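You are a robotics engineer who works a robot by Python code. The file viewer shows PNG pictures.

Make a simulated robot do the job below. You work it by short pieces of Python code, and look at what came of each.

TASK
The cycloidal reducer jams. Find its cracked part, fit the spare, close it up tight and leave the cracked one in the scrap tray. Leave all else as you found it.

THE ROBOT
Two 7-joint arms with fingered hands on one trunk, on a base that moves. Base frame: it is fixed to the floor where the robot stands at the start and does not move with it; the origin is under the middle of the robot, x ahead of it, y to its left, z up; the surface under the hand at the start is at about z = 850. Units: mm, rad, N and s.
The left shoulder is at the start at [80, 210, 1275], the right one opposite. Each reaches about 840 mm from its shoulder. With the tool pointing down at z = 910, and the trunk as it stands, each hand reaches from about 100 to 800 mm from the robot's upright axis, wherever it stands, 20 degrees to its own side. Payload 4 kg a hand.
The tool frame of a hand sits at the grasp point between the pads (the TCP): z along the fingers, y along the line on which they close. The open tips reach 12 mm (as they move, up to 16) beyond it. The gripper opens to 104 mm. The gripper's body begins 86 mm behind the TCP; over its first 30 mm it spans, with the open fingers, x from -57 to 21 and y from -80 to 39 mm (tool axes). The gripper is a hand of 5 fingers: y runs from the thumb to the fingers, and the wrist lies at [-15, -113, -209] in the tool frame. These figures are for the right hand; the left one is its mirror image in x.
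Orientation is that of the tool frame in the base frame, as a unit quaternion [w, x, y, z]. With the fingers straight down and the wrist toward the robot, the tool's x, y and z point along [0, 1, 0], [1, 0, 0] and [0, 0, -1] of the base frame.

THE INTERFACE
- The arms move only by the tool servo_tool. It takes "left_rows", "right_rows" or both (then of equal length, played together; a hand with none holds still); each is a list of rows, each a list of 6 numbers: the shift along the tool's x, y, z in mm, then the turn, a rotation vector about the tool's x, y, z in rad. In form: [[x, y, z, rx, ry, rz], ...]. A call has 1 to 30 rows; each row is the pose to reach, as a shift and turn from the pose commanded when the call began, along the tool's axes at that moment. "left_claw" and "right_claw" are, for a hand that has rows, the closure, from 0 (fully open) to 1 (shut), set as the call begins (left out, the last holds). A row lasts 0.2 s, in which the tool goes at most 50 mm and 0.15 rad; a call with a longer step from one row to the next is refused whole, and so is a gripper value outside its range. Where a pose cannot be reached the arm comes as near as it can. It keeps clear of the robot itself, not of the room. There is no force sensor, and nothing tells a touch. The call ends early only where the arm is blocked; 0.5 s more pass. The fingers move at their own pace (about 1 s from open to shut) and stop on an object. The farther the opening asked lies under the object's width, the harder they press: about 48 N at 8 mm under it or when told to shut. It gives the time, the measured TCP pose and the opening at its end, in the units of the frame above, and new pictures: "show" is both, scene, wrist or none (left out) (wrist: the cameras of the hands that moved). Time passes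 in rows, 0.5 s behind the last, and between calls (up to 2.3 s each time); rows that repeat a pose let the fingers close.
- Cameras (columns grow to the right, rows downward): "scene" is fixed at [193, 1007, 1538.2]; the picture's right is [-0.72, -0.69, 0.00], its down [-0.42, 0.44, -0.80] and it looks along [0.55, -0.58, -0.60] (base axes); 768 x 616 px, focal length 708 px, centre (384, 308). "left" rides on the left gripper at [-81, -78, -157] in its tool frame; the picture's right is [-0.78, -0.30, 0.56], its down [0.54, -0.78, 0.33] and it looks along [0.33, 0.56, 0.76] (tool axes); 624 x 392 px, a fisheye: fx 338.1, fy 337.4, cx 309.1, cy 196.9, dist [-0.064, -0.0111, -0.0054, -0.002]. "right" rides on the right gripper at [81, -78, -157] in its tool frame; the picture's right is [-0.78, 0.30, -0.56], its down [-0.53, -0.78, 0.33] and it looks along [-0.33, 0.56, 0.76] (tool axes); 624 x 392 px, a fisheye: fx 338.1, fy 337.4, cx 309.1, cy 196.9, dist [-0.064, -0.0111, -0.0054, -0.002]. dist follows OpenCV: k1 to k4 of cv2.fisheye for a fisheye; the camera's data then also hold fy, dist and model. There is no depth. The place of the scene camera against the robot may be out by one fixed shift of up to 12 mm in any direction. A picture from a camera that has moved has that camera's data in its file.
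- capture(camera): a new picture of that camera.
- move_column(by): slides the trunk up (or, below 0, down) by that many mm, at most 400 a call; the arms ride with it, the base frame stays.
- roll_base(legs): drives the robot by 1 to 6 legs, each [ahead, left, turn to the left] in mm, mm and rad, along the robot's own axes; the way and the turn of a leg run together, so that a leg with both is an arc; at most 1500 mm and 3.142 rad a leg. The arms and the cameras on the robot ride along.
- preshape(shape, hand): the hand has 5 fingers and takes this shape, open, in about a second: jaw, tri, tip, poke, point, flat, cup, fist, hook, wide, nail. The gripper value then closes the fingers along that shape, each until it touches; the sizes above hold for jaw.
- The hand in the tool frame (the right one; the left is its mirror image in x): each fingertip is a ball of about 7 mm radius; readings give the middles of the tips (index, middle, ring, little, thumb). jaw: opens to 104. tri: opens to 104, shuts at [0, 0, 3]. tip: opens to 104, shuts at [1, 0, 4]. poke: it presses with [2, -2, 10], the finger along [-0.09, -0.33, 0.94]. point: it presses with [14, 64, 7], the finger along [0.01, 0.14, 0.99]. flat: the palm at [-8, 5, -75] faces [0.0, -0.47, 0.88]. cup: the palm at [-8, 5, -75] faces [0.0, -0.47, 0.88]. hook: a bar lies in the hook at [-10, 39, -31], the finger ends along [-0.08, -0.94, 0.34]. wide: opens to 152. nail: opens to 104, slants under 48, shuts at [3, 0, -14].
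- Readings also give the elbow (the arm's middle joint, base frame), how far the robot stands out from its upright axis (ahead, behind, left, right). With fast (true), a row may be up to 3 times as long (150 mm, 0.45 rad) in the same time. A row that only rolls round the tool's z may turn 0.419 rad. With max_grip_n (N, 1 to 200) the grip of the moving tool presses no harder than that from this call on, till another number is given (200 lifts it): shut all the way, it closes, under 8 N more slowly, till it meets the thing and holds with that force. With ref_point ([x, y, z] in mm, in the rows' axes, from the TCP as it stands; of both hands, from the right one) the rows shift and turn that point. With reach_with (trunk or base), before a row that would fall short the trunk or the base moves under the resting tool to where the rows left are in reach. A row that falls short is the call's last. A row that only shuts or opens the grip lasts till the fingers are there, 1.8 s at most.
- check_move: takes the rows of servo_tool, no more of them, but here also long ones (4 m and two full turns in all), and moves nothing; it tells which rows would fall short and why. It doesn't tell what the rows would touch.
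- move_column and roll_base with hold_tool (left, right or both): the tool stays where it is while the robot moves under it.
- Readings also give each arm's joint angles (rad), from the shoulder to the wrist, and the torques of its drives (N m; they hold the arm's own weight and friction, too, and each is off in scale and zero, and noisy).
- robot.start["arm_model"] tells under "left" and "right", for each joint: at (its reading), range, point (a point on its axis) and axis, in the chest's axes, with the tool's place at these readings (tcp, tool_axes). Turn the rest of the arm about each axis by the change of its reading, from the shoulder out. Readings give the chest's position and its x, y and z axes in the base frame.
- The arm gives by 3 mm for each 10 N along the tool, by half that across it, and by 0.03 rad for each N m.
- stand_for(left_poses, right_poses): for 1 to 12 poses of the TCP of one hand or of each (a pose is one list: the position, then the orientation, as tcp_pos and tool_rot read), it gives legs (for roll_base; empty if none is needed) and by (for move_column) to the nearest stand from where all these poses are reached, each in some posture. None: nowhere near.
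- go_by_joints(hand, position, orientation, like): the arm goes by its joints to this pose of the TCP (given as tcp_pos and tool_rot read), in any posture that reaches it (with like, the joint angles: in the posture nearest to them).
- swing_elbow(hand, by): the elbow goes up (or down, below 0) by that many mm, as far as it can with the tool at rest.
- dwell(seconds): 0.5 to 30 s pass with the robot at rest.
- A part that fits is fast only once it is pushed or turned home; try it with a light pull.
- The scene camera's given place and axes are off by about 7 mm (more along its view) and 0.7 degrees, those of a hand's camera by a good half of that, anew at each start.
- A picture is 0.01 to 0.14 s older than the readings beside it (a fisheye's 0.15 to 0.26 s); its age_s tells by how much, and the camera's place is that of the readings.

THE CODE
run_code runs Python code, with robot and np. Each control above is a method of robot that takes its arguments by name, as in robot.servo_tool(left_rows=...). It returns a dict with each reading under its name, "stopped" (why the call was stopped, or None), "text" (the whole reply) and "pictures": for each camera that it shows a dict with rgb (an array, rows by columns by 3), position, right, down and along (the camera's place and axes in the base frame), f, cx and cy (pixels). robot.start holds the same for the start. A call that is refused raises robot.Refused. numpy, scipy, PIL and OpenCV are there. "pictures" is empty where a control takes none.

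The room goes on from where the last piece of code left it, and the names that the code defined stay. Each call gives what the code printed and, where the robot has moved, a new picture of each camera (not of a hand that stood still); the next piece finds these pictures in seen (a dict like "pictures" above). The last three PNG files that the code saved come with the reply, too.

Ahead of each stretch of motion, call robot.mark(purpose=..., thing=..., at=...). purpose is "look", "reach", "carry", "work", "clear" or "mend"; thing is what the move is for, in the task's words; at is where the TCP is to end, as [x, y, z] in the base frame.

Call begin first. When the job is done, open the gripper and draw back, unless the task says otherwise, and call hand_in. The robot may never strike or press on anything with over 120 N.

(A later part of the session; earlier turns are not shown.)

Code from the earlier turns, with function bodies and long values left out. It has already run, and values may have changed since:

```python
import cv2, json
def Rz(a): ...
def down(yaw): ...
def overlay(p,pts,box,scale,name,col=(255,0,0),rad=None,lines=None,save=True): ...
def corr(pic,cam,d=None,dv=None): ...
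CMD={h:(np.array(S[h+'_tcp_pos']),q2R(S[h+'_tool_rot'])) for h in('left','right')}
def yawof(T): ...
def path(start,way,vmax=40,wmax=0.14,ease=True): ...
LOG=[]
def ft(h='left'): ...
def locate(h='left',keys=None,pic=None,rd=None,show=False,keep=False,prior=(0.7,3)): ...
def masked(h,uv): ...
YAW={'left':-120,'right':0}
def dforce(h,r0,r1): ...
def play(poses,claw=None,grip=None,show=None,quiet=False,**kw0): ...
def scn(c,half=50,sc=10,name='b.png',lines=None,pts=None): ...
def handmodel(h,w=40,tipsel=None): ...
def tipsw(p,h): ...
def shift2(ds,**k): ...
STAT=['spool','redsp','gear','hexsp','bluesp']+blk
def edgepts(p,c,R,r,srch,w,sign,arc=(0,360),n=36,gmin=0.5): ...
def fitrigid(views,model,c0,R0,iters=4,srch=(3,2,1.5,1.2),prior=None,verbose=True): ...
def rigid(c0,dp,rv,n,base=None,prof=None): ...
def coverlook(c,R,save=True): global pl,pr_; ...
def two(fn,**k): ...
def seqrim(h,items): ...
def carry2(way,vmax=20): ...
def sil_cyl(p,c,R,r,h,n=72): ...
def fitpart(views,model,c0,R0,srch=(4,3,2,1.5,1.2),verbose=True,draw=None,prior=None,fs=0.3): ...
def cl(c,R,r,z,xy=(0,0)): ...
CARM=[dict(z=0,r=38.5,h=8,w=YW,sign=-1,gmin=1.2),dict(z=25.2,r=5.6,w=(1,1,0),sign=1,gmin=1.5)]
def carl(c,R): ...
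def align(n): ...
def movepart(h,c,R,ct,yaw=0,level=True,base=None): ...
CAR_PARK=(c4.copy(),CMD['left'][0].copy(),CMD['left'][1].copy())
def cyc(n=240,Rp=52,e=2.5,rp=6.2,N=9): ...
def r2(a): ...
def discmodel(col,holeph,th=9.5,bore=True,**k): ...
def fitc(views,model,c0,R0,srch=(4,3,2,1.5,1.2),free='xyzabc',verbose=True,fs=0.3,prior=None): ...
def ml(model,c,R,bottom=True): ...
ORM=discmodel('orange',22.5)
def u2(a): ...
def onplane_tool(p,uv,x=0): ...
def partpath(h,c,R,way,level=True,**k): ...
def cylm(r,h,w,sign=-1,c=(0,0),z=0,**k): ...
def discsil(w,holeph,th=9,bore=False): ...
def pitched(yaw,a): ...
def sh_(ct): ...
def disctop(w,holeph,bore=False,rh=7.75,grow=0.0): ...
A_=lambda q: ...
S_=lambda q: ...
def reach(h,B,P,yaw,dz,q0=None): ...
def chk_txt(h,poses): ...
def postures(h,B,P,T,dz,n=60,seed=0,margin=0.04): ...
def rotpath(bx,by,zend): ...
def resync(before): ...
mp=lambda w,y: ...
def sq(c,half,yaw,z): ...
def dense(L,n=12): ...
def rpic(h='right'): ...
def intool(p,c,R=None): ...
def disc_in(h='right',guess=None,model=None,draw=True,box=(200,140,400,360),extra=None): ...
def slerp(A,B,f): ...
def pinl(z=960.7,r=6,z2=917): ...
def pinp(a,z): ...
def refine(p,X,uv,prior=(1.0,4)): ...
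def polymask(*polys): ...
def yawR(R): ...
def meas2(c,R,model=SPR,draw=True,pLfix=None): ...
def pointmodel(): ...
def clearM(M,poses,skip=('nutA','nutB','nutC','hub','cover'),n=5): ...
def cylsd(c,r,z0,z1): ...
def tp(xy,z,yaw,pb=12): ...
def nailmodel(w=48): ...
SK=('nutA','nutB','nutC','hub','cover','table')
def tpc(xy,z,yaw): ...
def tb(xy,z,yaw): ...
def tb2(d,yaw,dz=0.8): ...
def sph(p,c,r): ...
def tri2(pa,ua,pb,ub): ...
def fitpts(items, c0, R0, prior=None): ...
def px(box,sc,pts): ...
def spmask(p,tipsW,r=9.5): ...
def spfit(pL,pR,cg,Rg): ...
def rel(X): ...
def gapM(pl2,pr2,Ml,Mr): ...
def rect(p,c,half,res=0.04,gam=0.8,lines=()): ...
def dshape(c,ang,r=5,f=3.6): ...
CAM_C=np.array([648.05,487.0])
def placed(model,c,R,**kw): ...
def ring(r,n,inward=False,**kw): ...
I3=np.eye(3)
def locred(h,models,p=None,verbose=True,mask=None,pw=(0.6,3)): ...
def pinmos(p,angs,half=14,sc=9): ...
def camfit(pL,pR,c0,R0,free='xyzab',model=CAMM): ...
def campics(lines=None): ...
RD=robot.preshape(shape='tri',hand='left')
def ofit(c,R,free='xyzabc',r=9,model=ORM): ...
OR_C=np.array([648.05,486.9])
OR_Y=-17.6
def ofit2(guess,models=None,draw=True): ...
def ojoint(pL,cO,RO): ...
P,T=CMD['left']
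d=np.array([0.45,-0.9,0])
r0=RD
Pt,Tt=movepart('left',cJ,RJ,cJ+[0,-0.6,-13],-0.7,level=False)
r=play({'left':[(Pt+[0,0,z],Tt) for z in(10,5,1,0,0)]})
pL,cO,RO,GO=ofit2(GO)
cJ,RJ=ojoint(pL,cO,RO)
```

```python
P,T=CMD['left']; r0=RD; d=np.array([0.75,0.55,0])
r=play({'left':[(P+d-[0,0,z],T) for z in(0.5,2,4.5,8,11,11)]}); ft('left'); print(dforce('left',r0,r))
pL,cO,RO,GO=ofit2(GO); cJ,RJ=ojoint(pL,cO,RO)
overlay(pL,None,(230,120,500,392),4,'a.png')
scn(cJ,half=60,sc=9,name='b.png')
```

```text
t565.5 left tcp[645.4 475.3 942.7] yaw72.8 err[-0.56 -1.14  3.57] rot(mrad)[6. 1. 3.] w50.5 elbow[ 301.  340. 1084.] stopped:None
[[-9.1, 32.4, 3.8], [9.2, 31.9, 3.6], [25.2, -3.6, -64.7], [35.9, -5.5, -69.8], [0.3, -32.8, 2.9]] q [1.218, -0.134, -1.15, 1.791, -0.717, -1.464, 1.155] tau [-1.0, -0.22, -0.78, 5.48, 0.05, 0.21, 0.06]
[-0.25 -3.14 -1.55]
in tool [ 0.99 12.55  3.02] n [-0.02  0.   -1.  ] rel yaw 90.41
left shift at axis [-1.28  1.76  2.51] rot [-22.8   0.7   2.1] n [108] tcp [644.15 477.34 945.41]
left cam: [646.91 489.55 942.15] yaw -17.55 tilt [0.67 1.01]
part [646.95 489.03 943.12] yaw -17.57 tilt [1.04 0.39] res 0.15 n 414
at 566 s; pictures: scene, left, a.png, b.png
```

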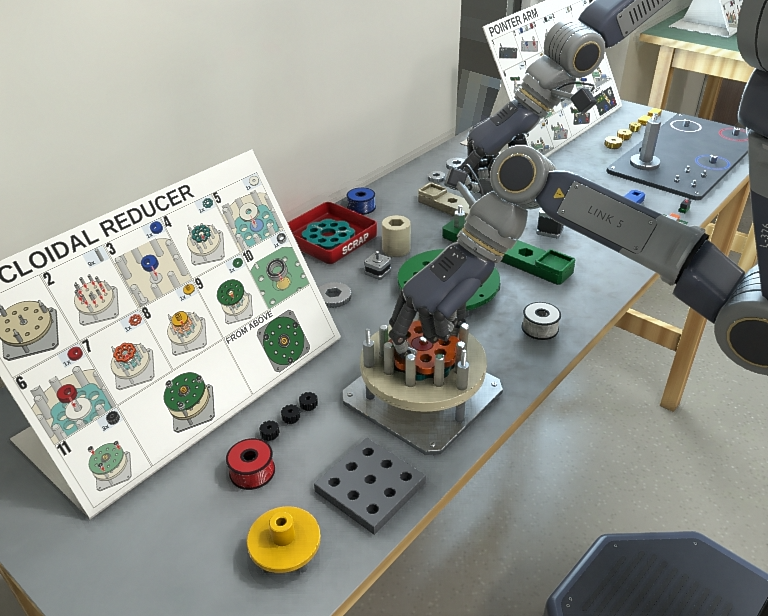

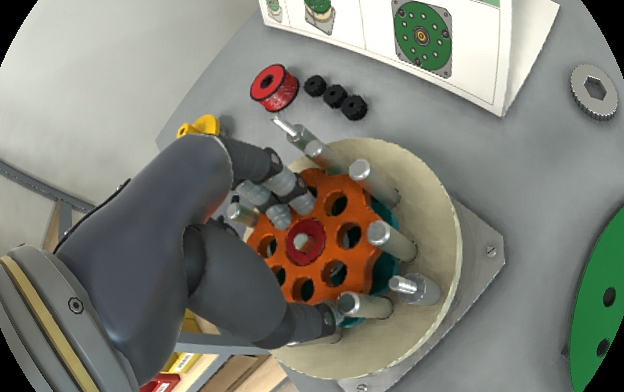

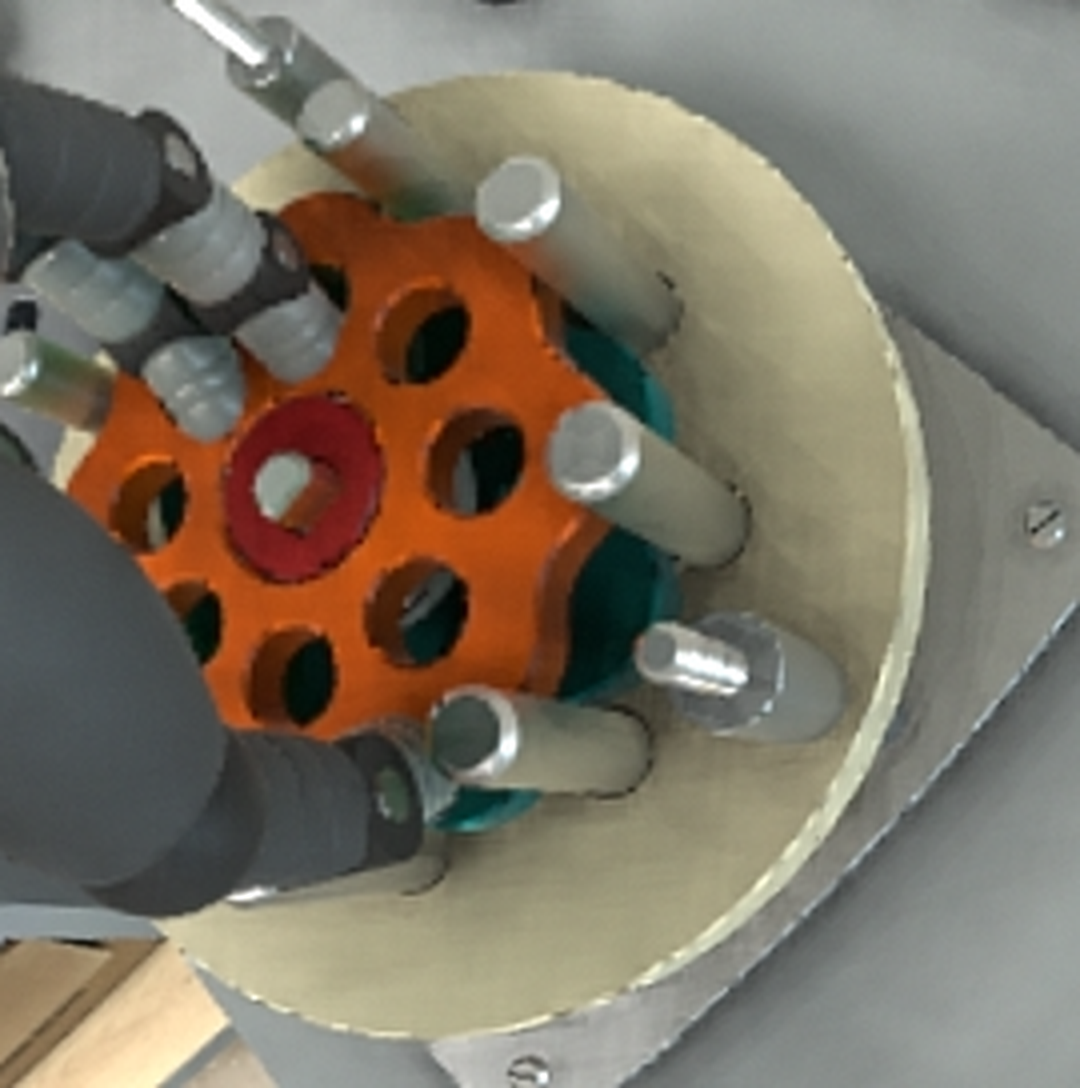

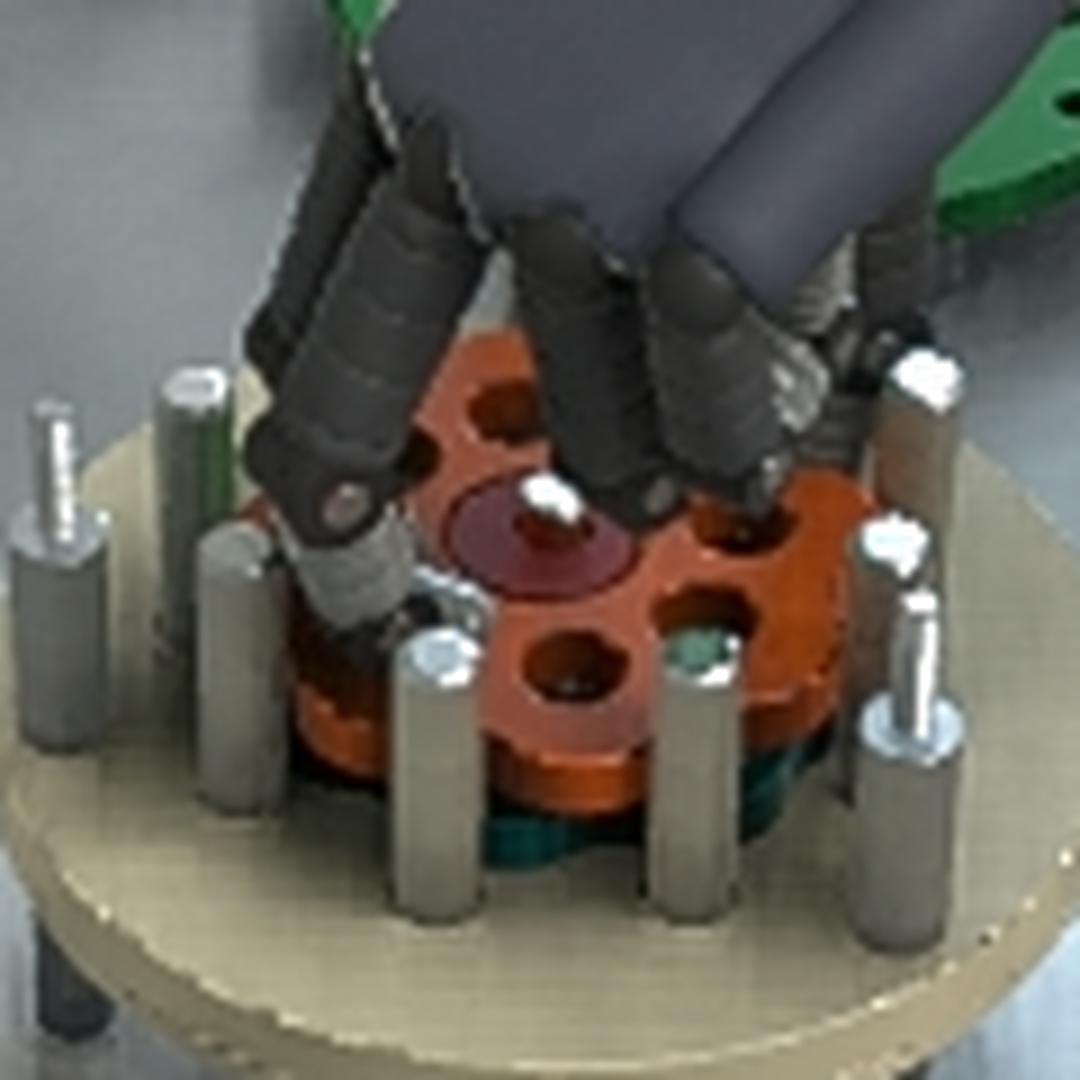

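```python
robot.mark(purpose='clear',thing='orange disc',at=[644.0,473.0,995.0])
P,T=CMD['left']; yv=np.r_[u2(72.8)[:2],0]
ps_=[(P-y*yv+[0,0,z],T) for y,z in [(0.5,0),(1.3,0),(1.8,0.5),(1.8,2),(1.8,6),(1.8,15),(1.8,32),(1.8,52),(1.8,56)]]
r=play({'left':ps_},claw=0.37); ft('left')
pS=corr(robot.capture(camera='scene')['pictures']['scene'],'scene'); pL=locate('left',keys=STAT,show=True)
cJ,RJ=ojoint(pL,np.r_[OR_C,941.3],Rz(-17.5)); fitc([pS],ORM,cJ,RJ,free='xyc')
overlay(pL,None,(230,120,500,392),4,'a.png',lines=ml(ORM,cJ,RJ,bottom=False))
scn(cJ,half=60,sc=9,name='b.png',lines=ml(ORM,cJ,RJ,bottom=False))
```

```text
t568.6 left tcp[644.6 474.  997.8] yaw72.8 err[-0.83 -0.72  2.67] rot(mrad)[4. 2. 3.] w66.0 elbow[ 322.  394. 1080.] stopped:None
[[-7.7, 40.0, 4.0], [8.6, 40.0, 4.7], [24.8, -6.7, -54.8], [35.6, -8.0, -62.6], [-1.1, -40.8, 2.7]] q [1.169, 0.052, -1.246, 1.925, -0.585, -1.74, 1.185] tau [-0.47, 4.82, 0.36, 5.88, -0.75, 0.26, 0.11]
loc 5 feat, res 0.24 dv [ 0.  -0.2  1.5  0.3 -0.   0.5] tcp [644.55 473.86 996.28] yaw 72.7 z [ 0. -0. -1.]
part [648.44 488.01 941.41] yaw -17.56 tilt [0.09 0.51] res 0.15 n 729
part [648.29 487.74 941.41] yaw -17.80 tilt [0.1  0.51] res 0.11 n 350
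at 569 s; pictures: scene, left, a.png, b.png
```

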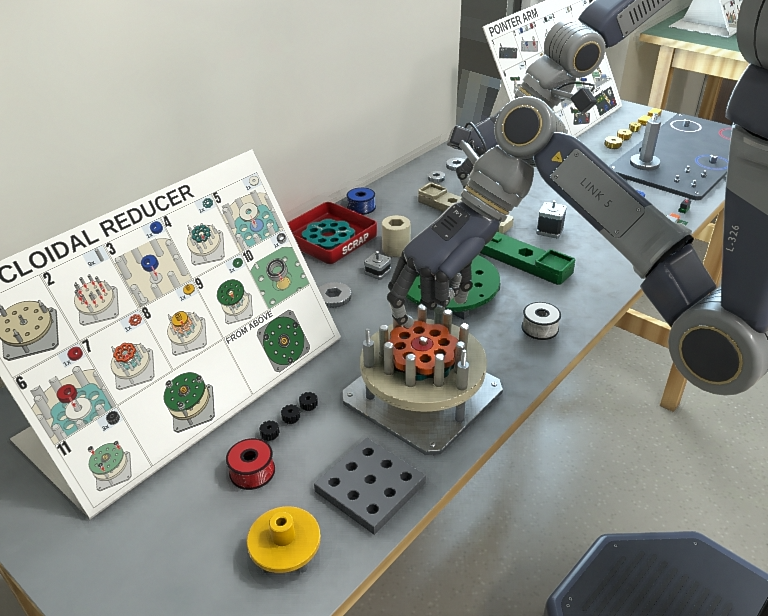

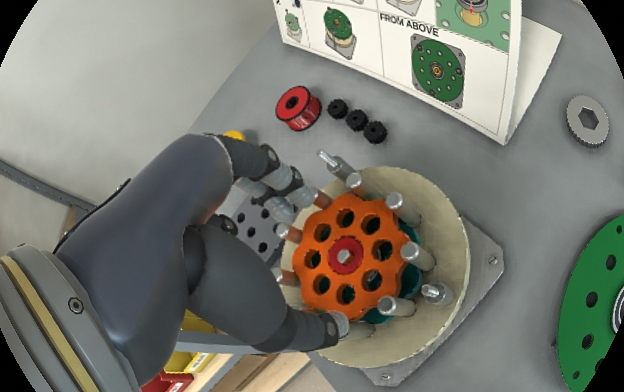

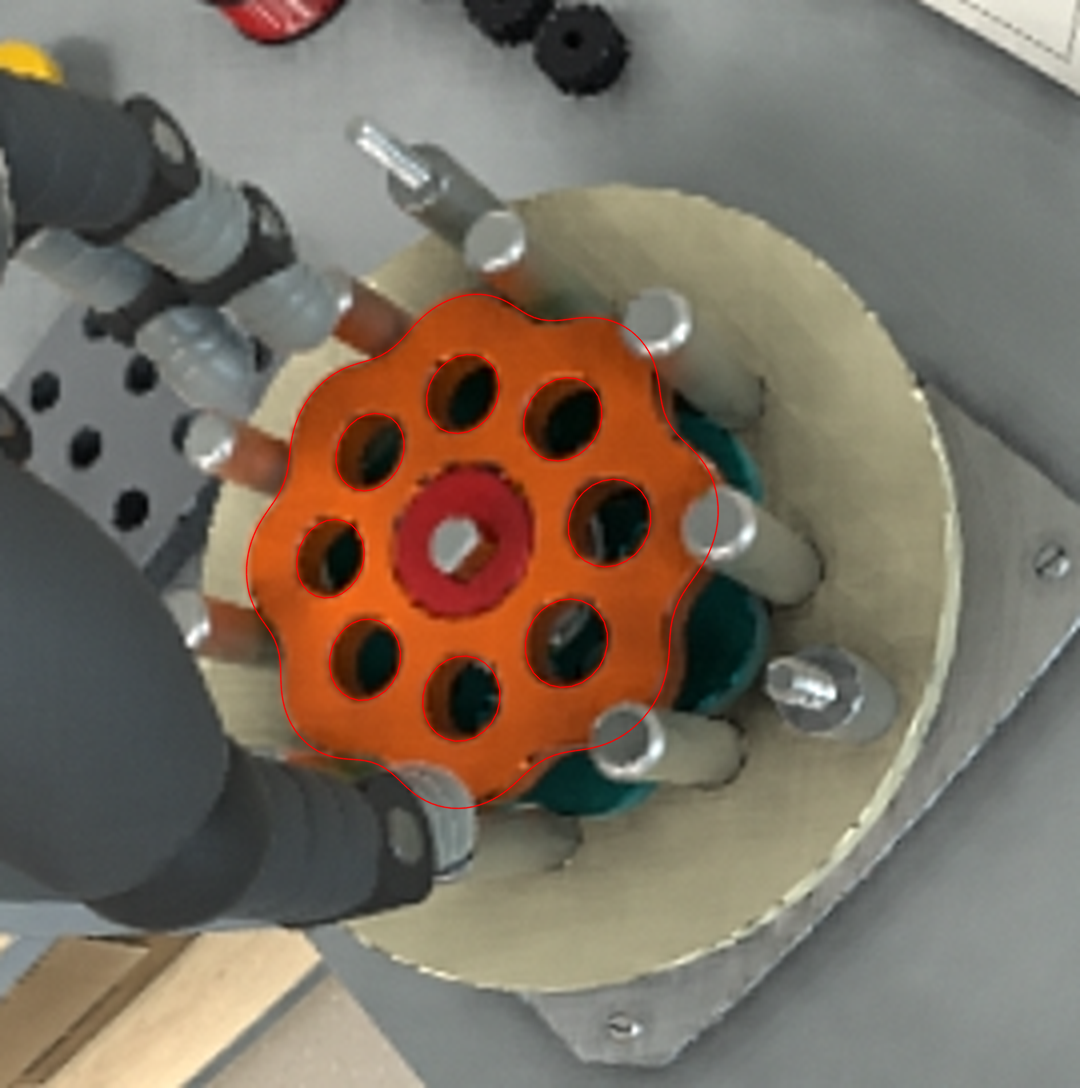

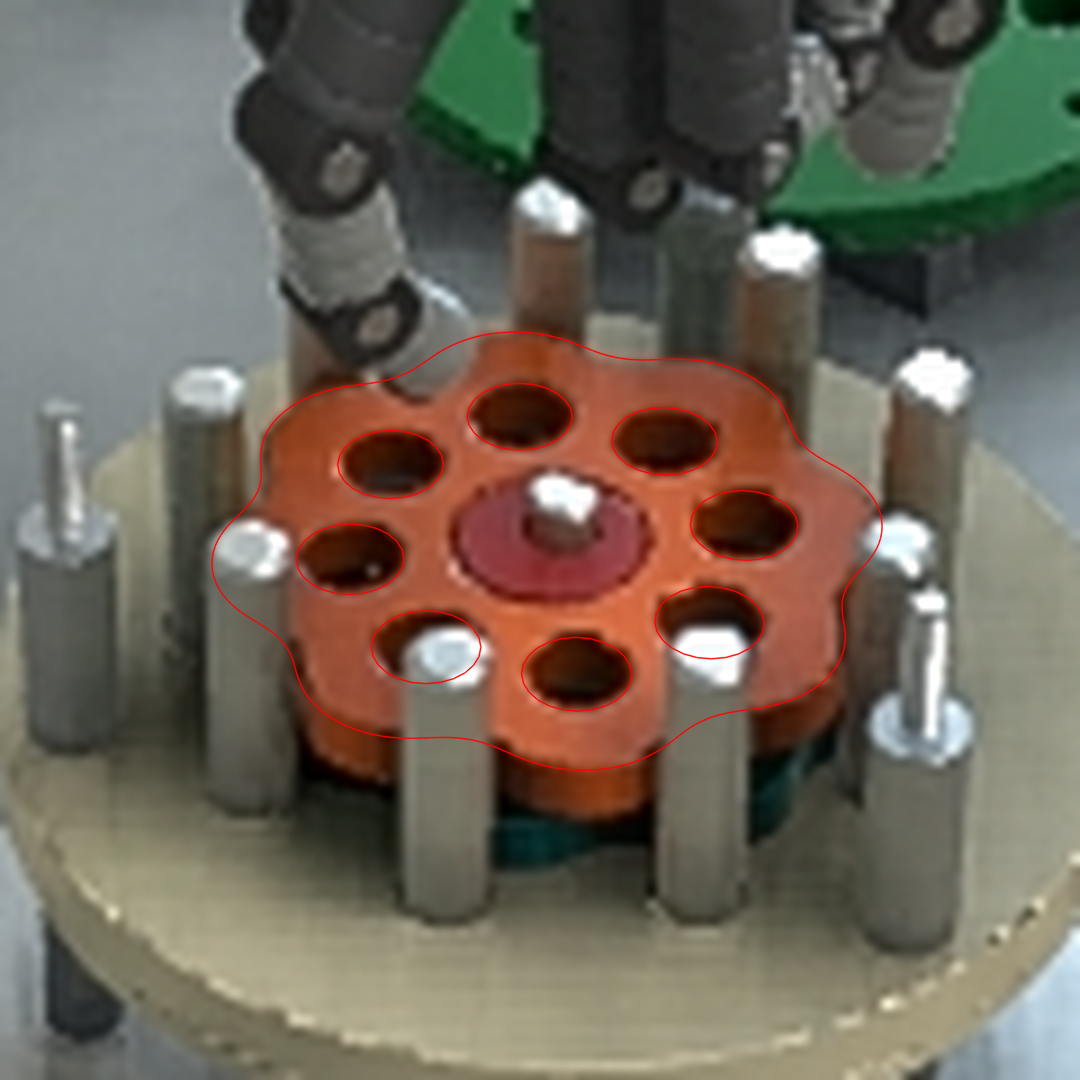

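```python
ORS=(np.array([648.3,487.6,941.4]),Rz(-17.65))
print([np.round(a,2).tolist() for a in CAR_PARK]); print([{k:v for k,v in m.items()} for m in CARM])
cK,RK=fitpart([pS],CARM,[591.2,772.6,882.2],I3,prior=lambda c,R:np.r_[(c[2]-882.2)*3,R[:2,2]*200])
robot.mark(purpose='reach',thing='yellow carrier',at=[593.5,772.5,895.5])
Tk=down(0); el=np.array([-1.0,-2.5,3.0])
Ph=np.array([591.2+2.5,772.6,926.])-el
pl_=path(CMD['left'],[(np.array([635,540,1000.]),down(55)),(np.array([597,745,965.]),down(5)),(Ph,Tk)],vmax=38,wmax=0.135)
pr_=[CMD['right']]*4+path(CMD['right'],[(np.array([700,315,997.]),down(66))],vmax=24)
pl_+=[pl_[-1]]
n=max(len(pl_),len(pr_)); pl2=pl_+[pl_[-1]]*(n-len(pl_)); pr2=pr_+[pr_[-1]]*(n-len(pr_))
print(gapM(pl2,pr2,handmodel('left',66),nailmodel(44)),clearM(handmodel('left',66),pl_,SK))
print('later',gapM([(np.array([651,484,962.]),Tk),(np.array([651,484,995.]),Tk)],[pr_[-1]]*2,handmodel('left',20),nailmodel(44)))
r=play({'left':pl2,'right':pr2},claw={'left':0.66}); YAW['left']=0; ft('left')
pL=locate('left',keys=STAT,show=True); P,T=pL['tcp']; tips=[P+T@np.array(RD['left_fingertips'][i]) for i in(0,1,4)]
pL['mask']=lambda u,m=spmask(pL,tips,10): m(u) or masked('left',u)
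cK,RK=fitpart([pL],CARM,[591.2,772.6,882.2],I3,prior=lambda c,R:np.r_[(c[2]-882.2)*3,R[:2,2]*200]); print(intool(pL,cK))
overlay(pL,None,(250,170,430,370),5,'a.png',lines=carl(cK,RK))
```

```text
[[591.22, 772.64, 882.23], [592.5, 767.97, 897.33], [[0.33, 0.93, 0.12], [0.94, -0.34, 0.04], [0.08, 0.1, -0.99]]]
[{'z': 0, 'r': 38.5, 'h': 8, 'w': (0, 1, -1), 'sign': -1, 'gmin': 1.2}, {'z': 25.2, 'r': 5.6, 'w': (1, 1, 0), 'sign': 1, 'gmin': 1.5}]
part [591.49 772.51 882.18] yaw 0.02 tilt(deg) nx,ny [ 0.57 -0.05] res 0.06 n 133
[167, 194, 221, 249, 271, 287, 304, 320, 336, 353, 351, 351, 351] [('pins', (23.8, [0.0, -41.0, 3.0])), ('postB', (29.0, [-1.0, 40.0, 4.0])), ('postC', (32.1, [0.0, -41.0, 3.0])), ('postA', (48.5, [0.0, -41.0, 3.0])), ('cream', (62.2, [0.0, -41.0, 3.0]))]
later [87, 82]
t572.2 left tcp[593.9 773.6 925.7] yaw0.2 err[-0.8 -1.5  2.7] rot(mrad)[-1. -1.  3.] w36.1 elbow[ 326.  528. 1119.] stopped:None
t572.2 right tcp[ 703.7  318.  1000.7] yaw66.1 err[3.7 3.  3.7] rot(mrad)[1. 6. 2.] w42.0 elbow[ 637.  -49. 1366.] stopped:None
[[-8.5, 25.5, 4.2], [9.1, 25.0, 4.2], [24.8, -6.7, -54.8], [35.6, -8.3, -60.4], [-0.2, -25.6, 2.8]] q [1.552, 0.572, -0.571, 1.068, 0.88, -1.265, -1.154] tau [-0.28, 16.03, 1.27, 6.68, 0.91, 0.43, 0.08]
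loc 10 feat, res 0.11 dv [ 2.6 -1.2  0.2  1.   0.2  0.6] tcp [592.68 776.22 925.47] yaw 0.1 z [ 0. -0. -1.]
part [591.88 772.96 881.5 ] yaw -0.01 tilt(deg) nx,ny [-0.02  0.03] res 0.08 n 119
[-3.21 -0.83 43.97]
at 572 s; pictures: scene, right, left, a.png
```

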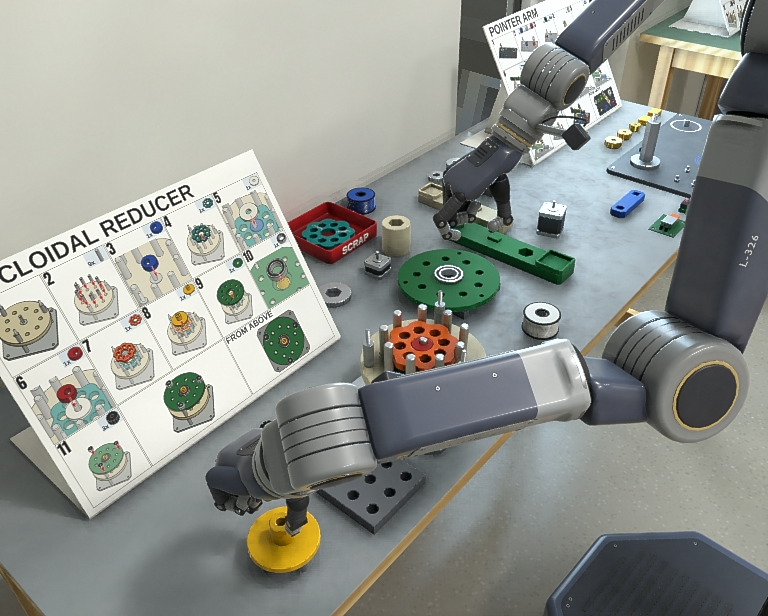

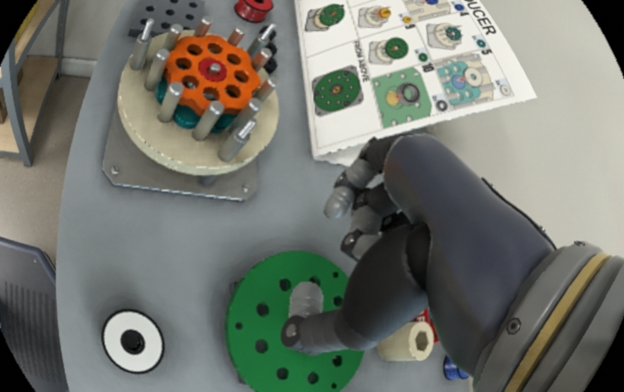

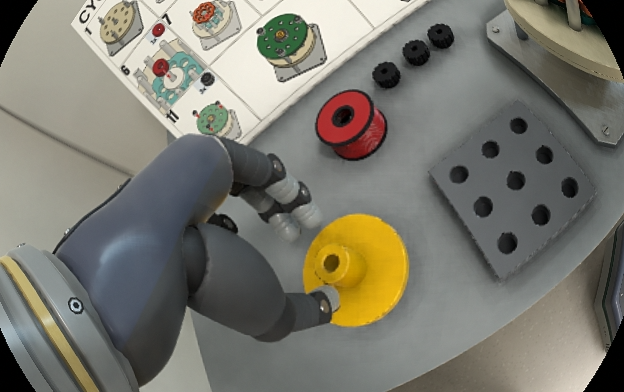

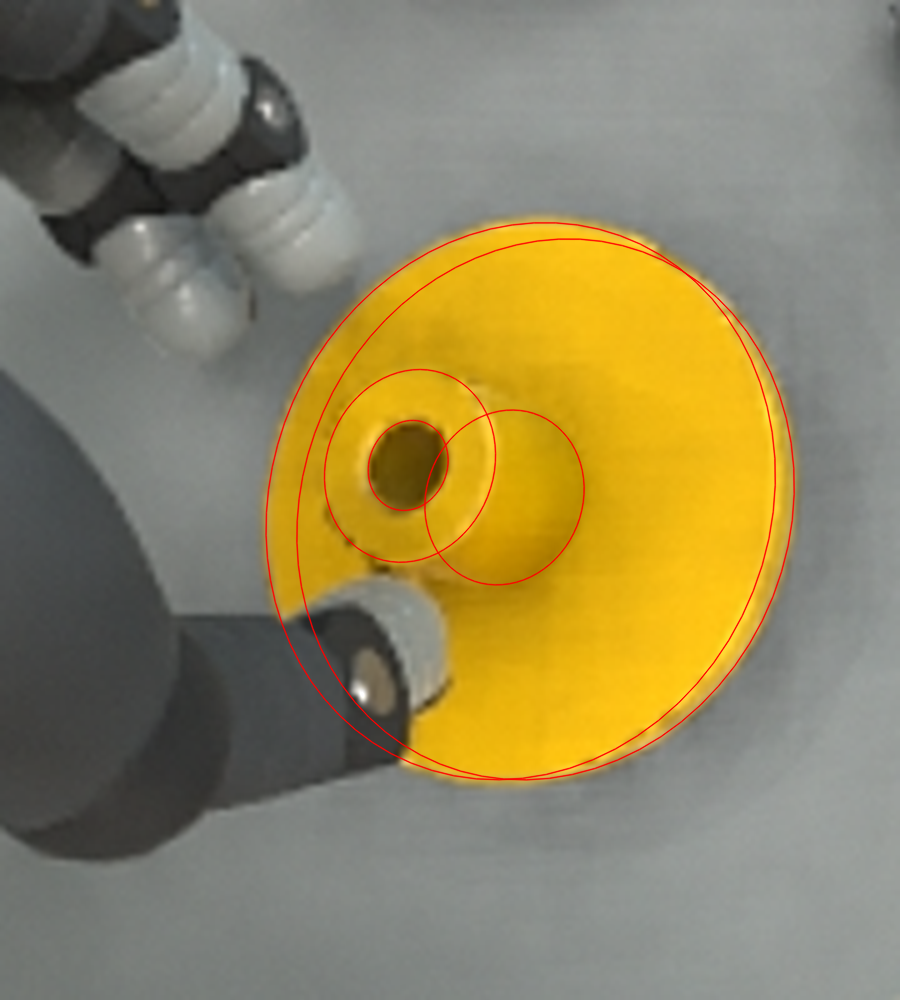

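```python
P,T=CMD['left']; Tm=pL['tcp'][1]; r0=RD
Pd=P+Tm@np.array([-3.2,1.4,0])-[0,0,29.8]
r=play({'left':[(Pd+[0,0,z],T) for z in(22,13,5,0.5,0)]}); ft('left'); print(dforce('left',r0,r))
def kfit(c,R,prior=None,draw=True,loc=False):
    p=locate('left',keys=STAT) if loc else rpic('left'); P,T=p['tcp']; tips=[P+T@np.array(RD['left_fingertips'][i]) for i in(0,1,4)]
    p['mask']=lambda u,m=spmask(p,tips,9.5): m(u) or masked('left',u)
    c,R=fitpart([p],CARM,c,R,prior=prior); g=intool(p,c,R); print('in tool',g[0].round(2),'n',g[1][:,2].round(3))
    if draw: overlay(p,None,(230,150,410,350),5,'a.png',lines=carl(c,R))
    return p,c,R,g
pL,cK,RK,GK=kfit(cK,I3,prior=lambda c,R:np.r_[(c[2]-882.2)*2,R[:2,2]*100],loc=True)
```

```text
t573.5 left tcp[595.5 769.6 896.7] yaw0.1 err[-0.61 -2.3   3.5 ] rot(mrad)[-1. -1.  1.] w36.1 elbow[ 331.  525. 1117.] stopped:None
[[-8.5, 25.5, 4.2], [9.1, 25.0, 4.2], [24.8, -6.7, -54.8], [35.6, -8.3, -60.4], [-0.2, -25.6, 2.8]] q [1.531, 0.552, -0.564, 0.995, 0.888, -1.197, -1.211] tau [0.25, 15.86, 1.18, 6.71, 0.91, 0.26, 0.09]
[-0.88 -0.6   0.69]
part [591.63 772.64 882.15] yaw -0.01 tilt(deg) nx,ny [ 0.02 -0.  ] res 0.09 n 89
in tool [ 1.73 -3.73 14.61] n [-0.  0. -1.]
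at 573 s; pictures: scene, left, a.png
```

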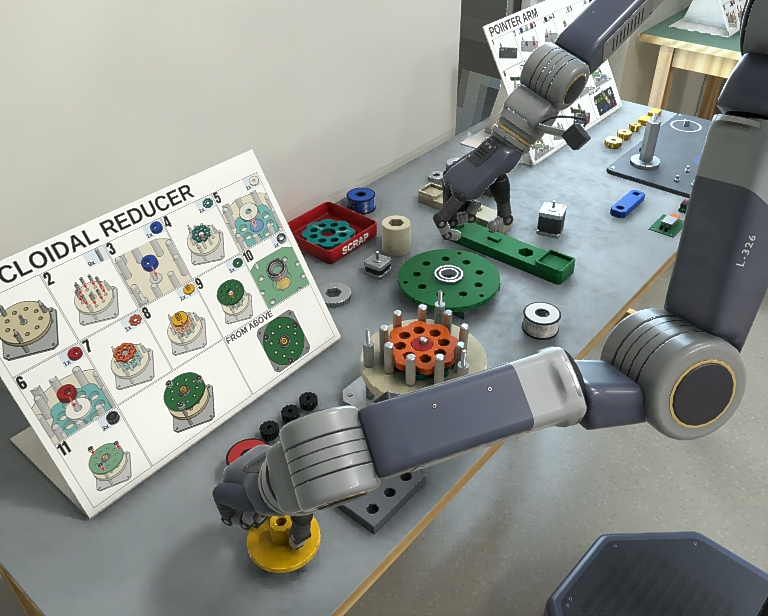

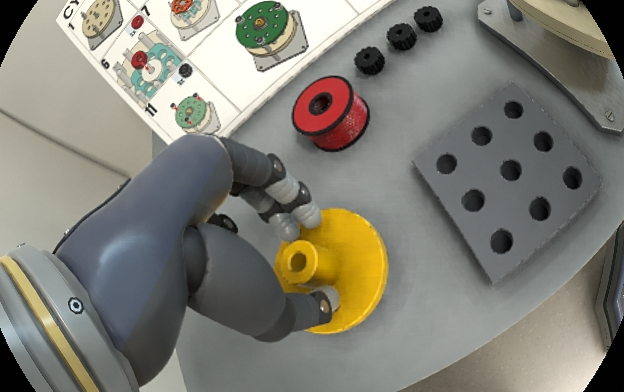

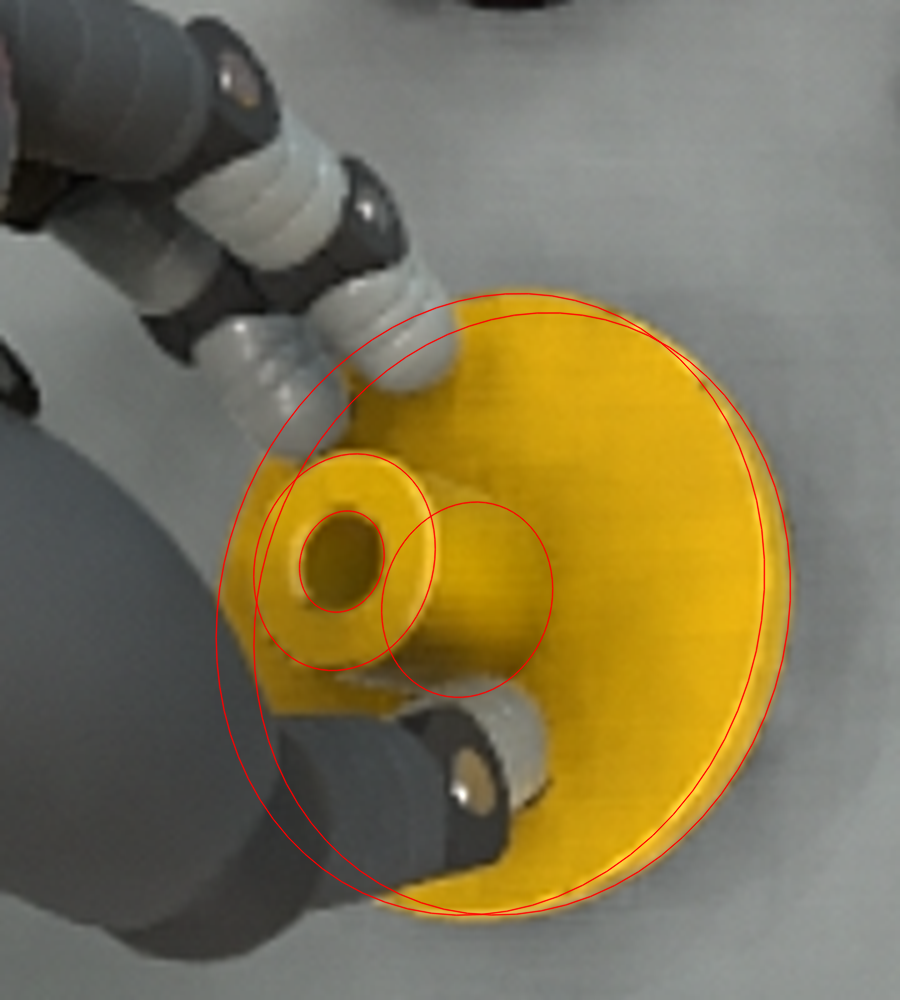

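```python
P,T=CMD['left']; Tm=pL['tcp'][1]
Pd=P+Tm@np.array([1.3,-3.0,0])-[0,0,1.5]
r=play({'left':[(Pd,T)]*8},claw=1,grip=5); ft('left'); print(dforce('left',r0,r))
pL,cK,RK,GK=kfit(cK,I3,loc=True)
```

```text
t575.5 left tcp[591.8 771.3 894.7] yaw0.2 err[-1.3 -1.9  3. ] rot(mrad)[-1. -1.  3.] w19.9 elbow[ 327.  522. 1115.] stopped:None
[[-9.0, 15.3, 4.3], [8.4, 17.3, 4.1], [25.1, -5.9, -62.5], [35.6, -5.5, -67.0], [0.3, -18.3, 2.7]] q [1.536, 0.552, -0.562, 0.99, 0.89, -1.197, -1.222] tau [-0.03, 16.44, 1.31, 6.52, 1.06, 0.35, 0.01]
[-0.21 -0.31  0.74]
part [592.45 772.91 882.26] yaw 0.01 tilt(deg) nx,ny [-0.11  0.12] res 0.08 n 77
in tool [ 1.46  0.86 12.24] n [ 0. -0. -1.]
at 575 s; pictures: scene, left, a.png
```

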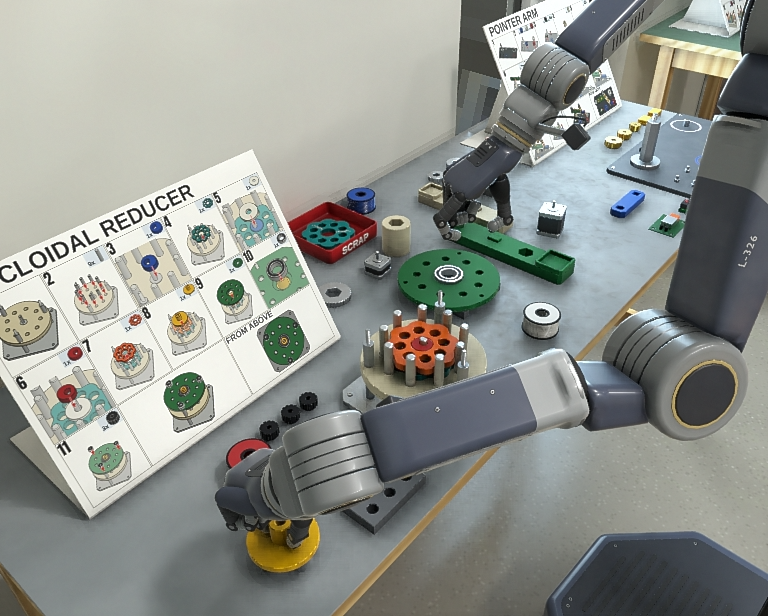

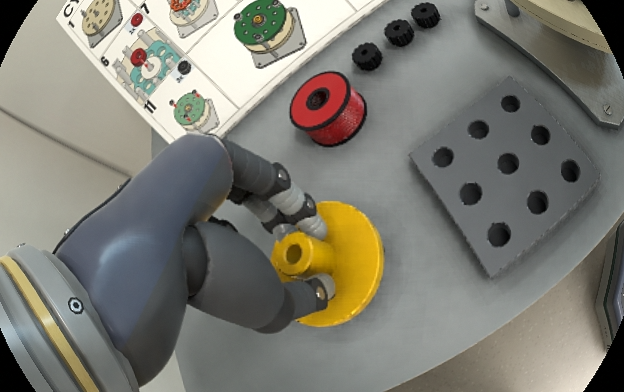

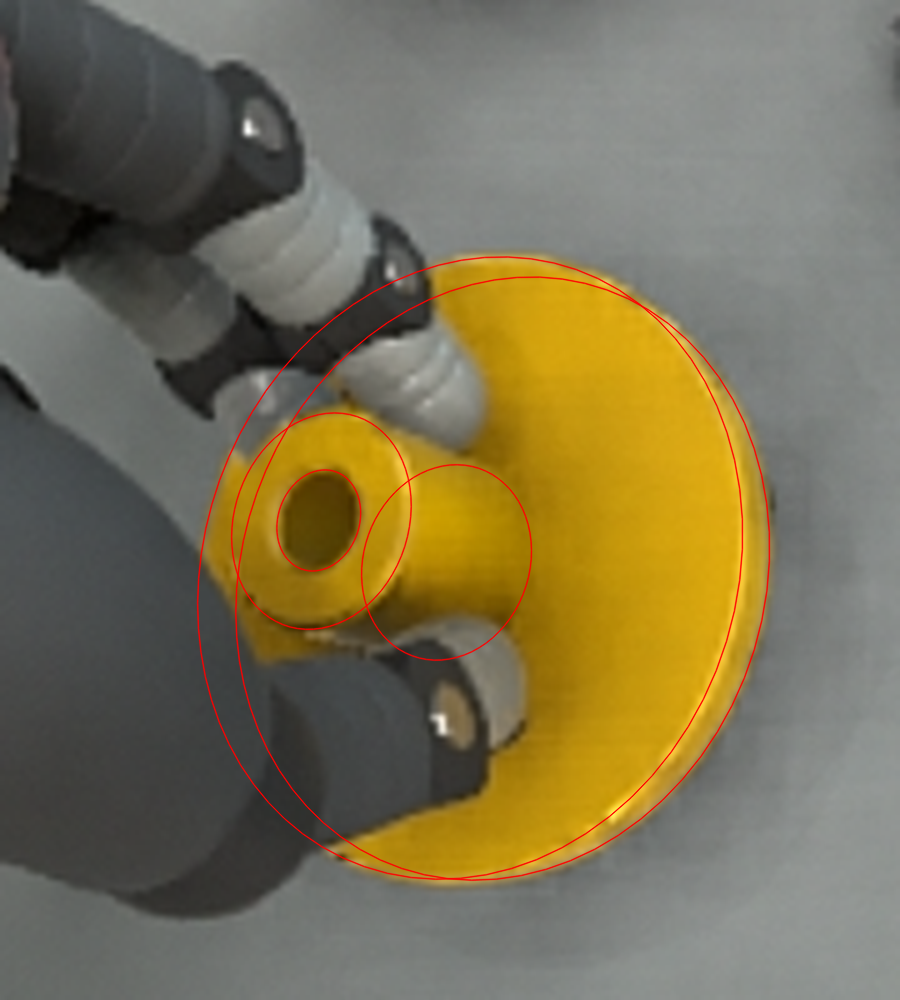

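```python
import inspect
print(CARM)
for i in range(100,135):
    h,(P,T),r=LOG[i]
    print(i,h,P.round(1),round(yawof(T),1),T[:,2].round(2),'meas',np.round(r[h+'_tcp_pos'],1),'w',[r[k] for k in r if k.startswith(h) and 'open' in k])
```

```text
[{'z': 0, 'r': 38.5, 'h': 8, 'w': (0, 1, -1), 'sign': -1, 'gmin': 1.2}, {'z': 25.2, 'r': 5.6, 'w': (1, 1, 0), 'sign': 1, 'gmin': 1.5}]
100 left [782.9 342.8 865.1] -1.5 [-0.   -0.17 -0.98] meas [782.2 345.5 864.7] w []
101 right [782.4 201.2 864.3] 1.5 [-0.01  0.22 -0.97] meas [783.6 198.1 863.9] w []
102 left [782.9 355.8 893.1] -1.5 [-0.   -0.17 -0.98] meas [783.5 354.5 893.3] w []
103 right [782.4 188.2 892.3] 1.5 [-0.01  0.22 -0.97] meas [783.1 188.1 893.5] w []
104 left [648.2 484.4 998. ] -20.0 [ 0.  0. -1.] meas [648.8 484.  999.4] w []
105 right [ 841.  -175.5  915.5] 6.0 [ 0.  0. -1.] meas [ 840.4 -175.3  916.1] w []
106 left [648.6 484.6 967.3] -20.0 [ 0.  0. -1.] meas [647.8 485.6 968.1] w []
107 left [648.6 484.6 967.3] -20.0 [ 0.  0. -1.] meas [650.3 489.3 970.1] w []
108 left [ 648.6  484.6 1022.3] -20.0 [ 0.  0. -1.] meas [ 650.   485.2 1023.2] w []
109 left [651.1 482.6 967.3] -20.0 [ 0.  0. -1.] meas [649.5 483.2 967.9] w []
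110 left [651.1 482.6 967.3] -20.0 [ 0.  0. -1.] meas [650.1 483.7 968.9] w []
111 left [651.8 483.2 979.3] -20.0 [ 0.  0. -1.] meas [651.  484.4 981.2] w []
112 left [651.8 483.2 970.3] -20.0 [ 0.  0. -1.] meas [649.9 482.1 972.2] w []
113 left [651.7 484.2 965.8] -20.0 [ 0.  0. -1.] meas [651.8 484.7 967.1] w []
114 left [650.6 485.9 971.1] -20.0 [ 0.  0. -1.] meas [650.7 487.  971.5] w []
115 left [650.6 485.9 971.1] -20.0 [ 0.  0. -1.] meas [650.3 487.1 972.1] w []
116 left [650.5 484.7 969.6] -20.0 [ 0.  0. -1.] meas [648.9 486.7 970.3] w []
117 left [650.7 482.9 969.7] -20.0 [ 0.  0. -1.] meas [649.3 482.8 971. ] w []
118 left [650.7 482.9 980.7] -20.0 [ 0.  0. -1.] meas [650.6 483.6 983.8] w []
119 left [650.9 483.2 966.2] -20.0 [ 0.  0. -1.] meas [649.1 483.  966.1] w []
120 left [650.9 483.2 965.7] -20.0 [ 0.  0. -1.] meas [649.5 482.6 965.9] w []
121 left [650.9 483.2 973.7] -20.0 [ 0.  0. -1.] meas [650.4 483.4 974.7] w []
122 left [649.1 480.3 983.3] -20.2 [ 0.09  0.07 -0.99] meas [649.8 480.3 984.5] w []
123 left [592.4 767.5 914.9] -20.2 [ 0.13  0.07 -0.99] meas [592.4 768.4 917.5] w []
124 left [592.5 768.  897.3] -20.1 [ 0.12  0.04 -0.99] meas [591.8 768.3 900.5] w []
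125 left [596.5 764.  952.3] -20.1 [ 0.12  0.04 -0.99] meas [595.6 764.  954.2] w []
126 left [635.6 498.3 985.8] -44.5 [ 0.  0. -1.] meas [636.7 495.7 987.8] w []
127 left [636.6 500.4 951.7] -44.8 [-0. -0. -1.] meas [635.8 500.3 952.2] w []
128 left [636.4 499.9 940.2] -44.8 [-0. -0. -1.] meas [635.7 500.3 941.1] w []
129 left [638.9 496.5 939.4] -44.8 [-0. -0. -1.] meas [637.3 496.7 940.7] w []
130 left [638.9 496.5 952.4] -44.8 [-0. -0. -1.] meas [638.3 497.4 954.4] w []
131 left [559.2 674.1 883.4] -45.6 [ 0.03 -0.01 -1.  ] meas [555.7 675.2 884.4] w []
132 left [561.9 673.9 873.6] -45.6 [ 0.03 -0.02 -1.  ] meas [561.1 674.  874.9] w []
133 left [559.8 676.  873.8] -45.6 [ 0.03 -0.02 -1.  ] meas [559.6 677.6 874. ] w []
134 left [561.3 675.7 901.9] -45.6 [ 0.03 -0.02 -1.  ] meas [560.1 674.5 902.2] w []
at 575 s; pictures: none, as the robot has not moved
```

```python
from PIL import Image
ps=robot.capture(camera='scene')['pictures']['scene']; pl=rpic('left'); pr=rpic('right')
Image.fromarray(ps['rgb']).save('s.png')
Image.fromarray(np.vstack([cv2.resize(pl['rgb'],None,fx=1.6,fy=1.6,interpolation=cv2.INTER_CUBIC),cv2.resize(pr['rgb'],None,fx=1.6,fy=1.6,interpolation=cv2.INTER_CUBIC)])).save('w.png')
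ft('left')
```

```text
[[-9.0, 15.3, 4.3], [8.4, 17.3, 4.1], [25.1, -5.9, -62.5], [35.6, -5.5, -67.0], [0.3, -18.3, 2.7]] q [1.536, 0.552, -0.562, 0.99, 0.89, -1.197, -1.222] tau [-0.03, 16.44, 1.31, 6.52, 1.06, 0.35, 0.01]
at 575 s; pictures: s.png, w.png
```

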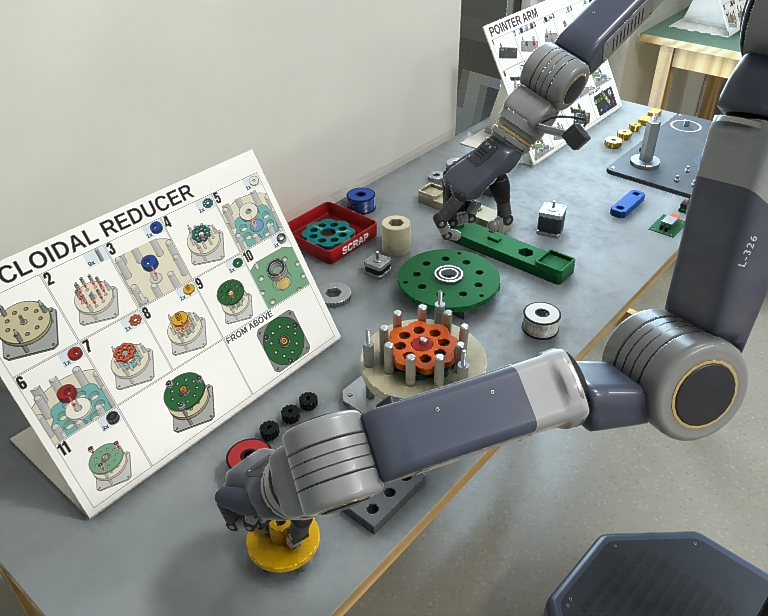

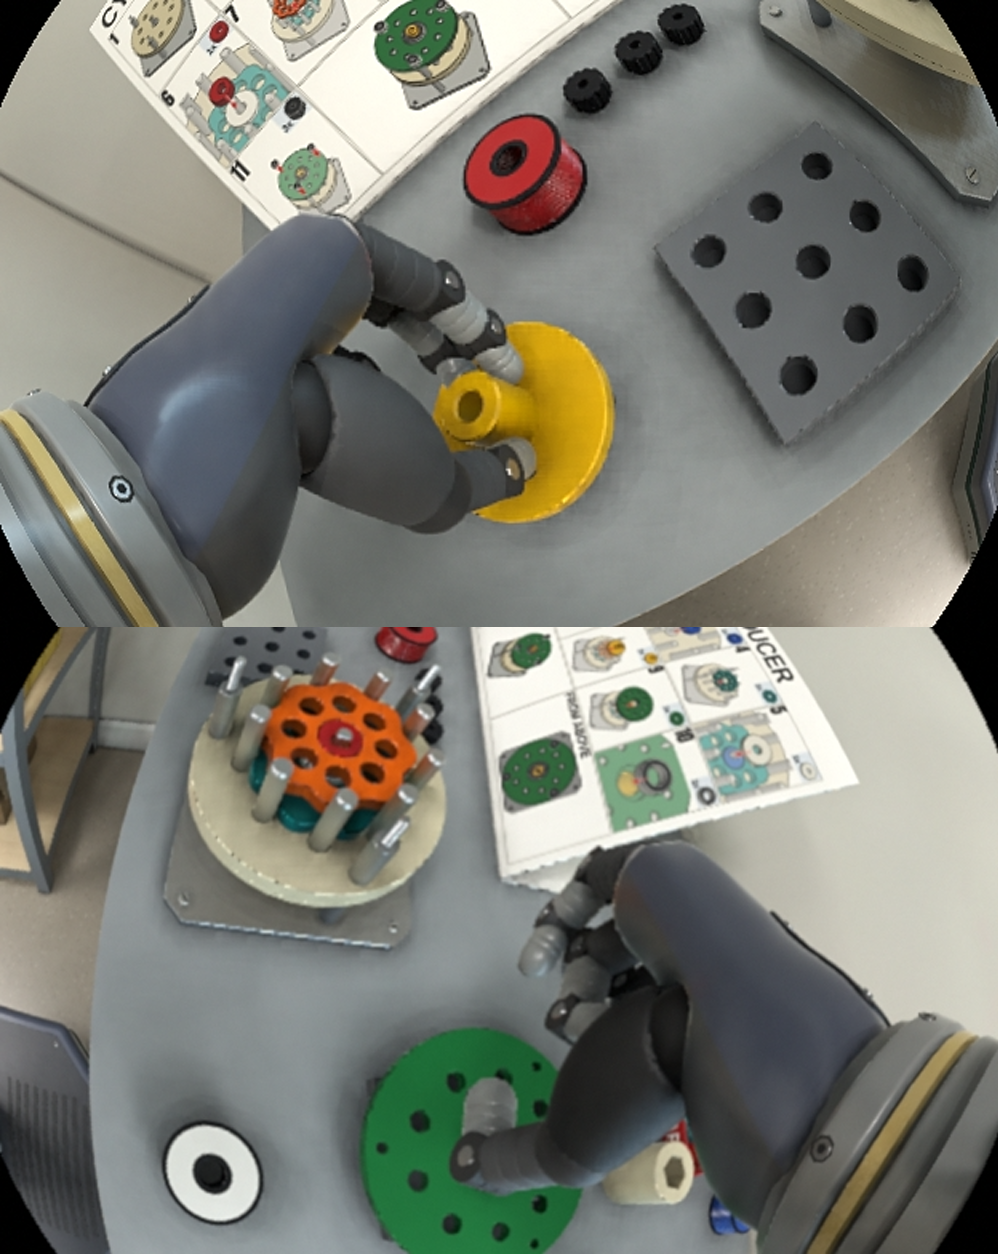

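```python
robot.mark(purpose='carry',thing='yellow carrier',at=[648.2,484.4,962])
r0=dict(RD)
P,T=CMD['left']
r=play({'left':[(P+[0,0,d],T) for d in (4,11,20,28,30,30)]})
ft('left')
p,cK2,RK2,g=kfit(cK+[0,0,28],RK,loc=True)
scn(cK2-[0,0,10],half=60,sc=7,lines=None)
```

```text
t576.8 left tcp[591.3 771.3 925.4] yaw0.2 err[-1.8 -1.9  3.7] rot(mrad)[ 1. -1.  3.] w18.5 elbow[ 326.  526. 1116.] stopped:None
[[-9.0, 15.3, 4.3], [8.4, 17.3, 4.1], [25.0, -4.8, -63.9], [35.9, -6.1, -69.6], [0.3, -18.3, 2.7]] q [1.552, 0.557, -0.557, 1.087, 0.866, -1.274, -1.155] tau [-0.27, 16.37, 1.4, 6.45, 1.11, 0.32, 0.07]
part [592.67 772.76 912.52] yaw 0.01 tilt(deg) nx,ny [0.48 0.15] res 0.05 n 76
in tool [ 1.24  0.9  12.48] n [ 0.    0.01 -1.  ]
at 577 s; pictures: scene, left, a.png, b.png
```

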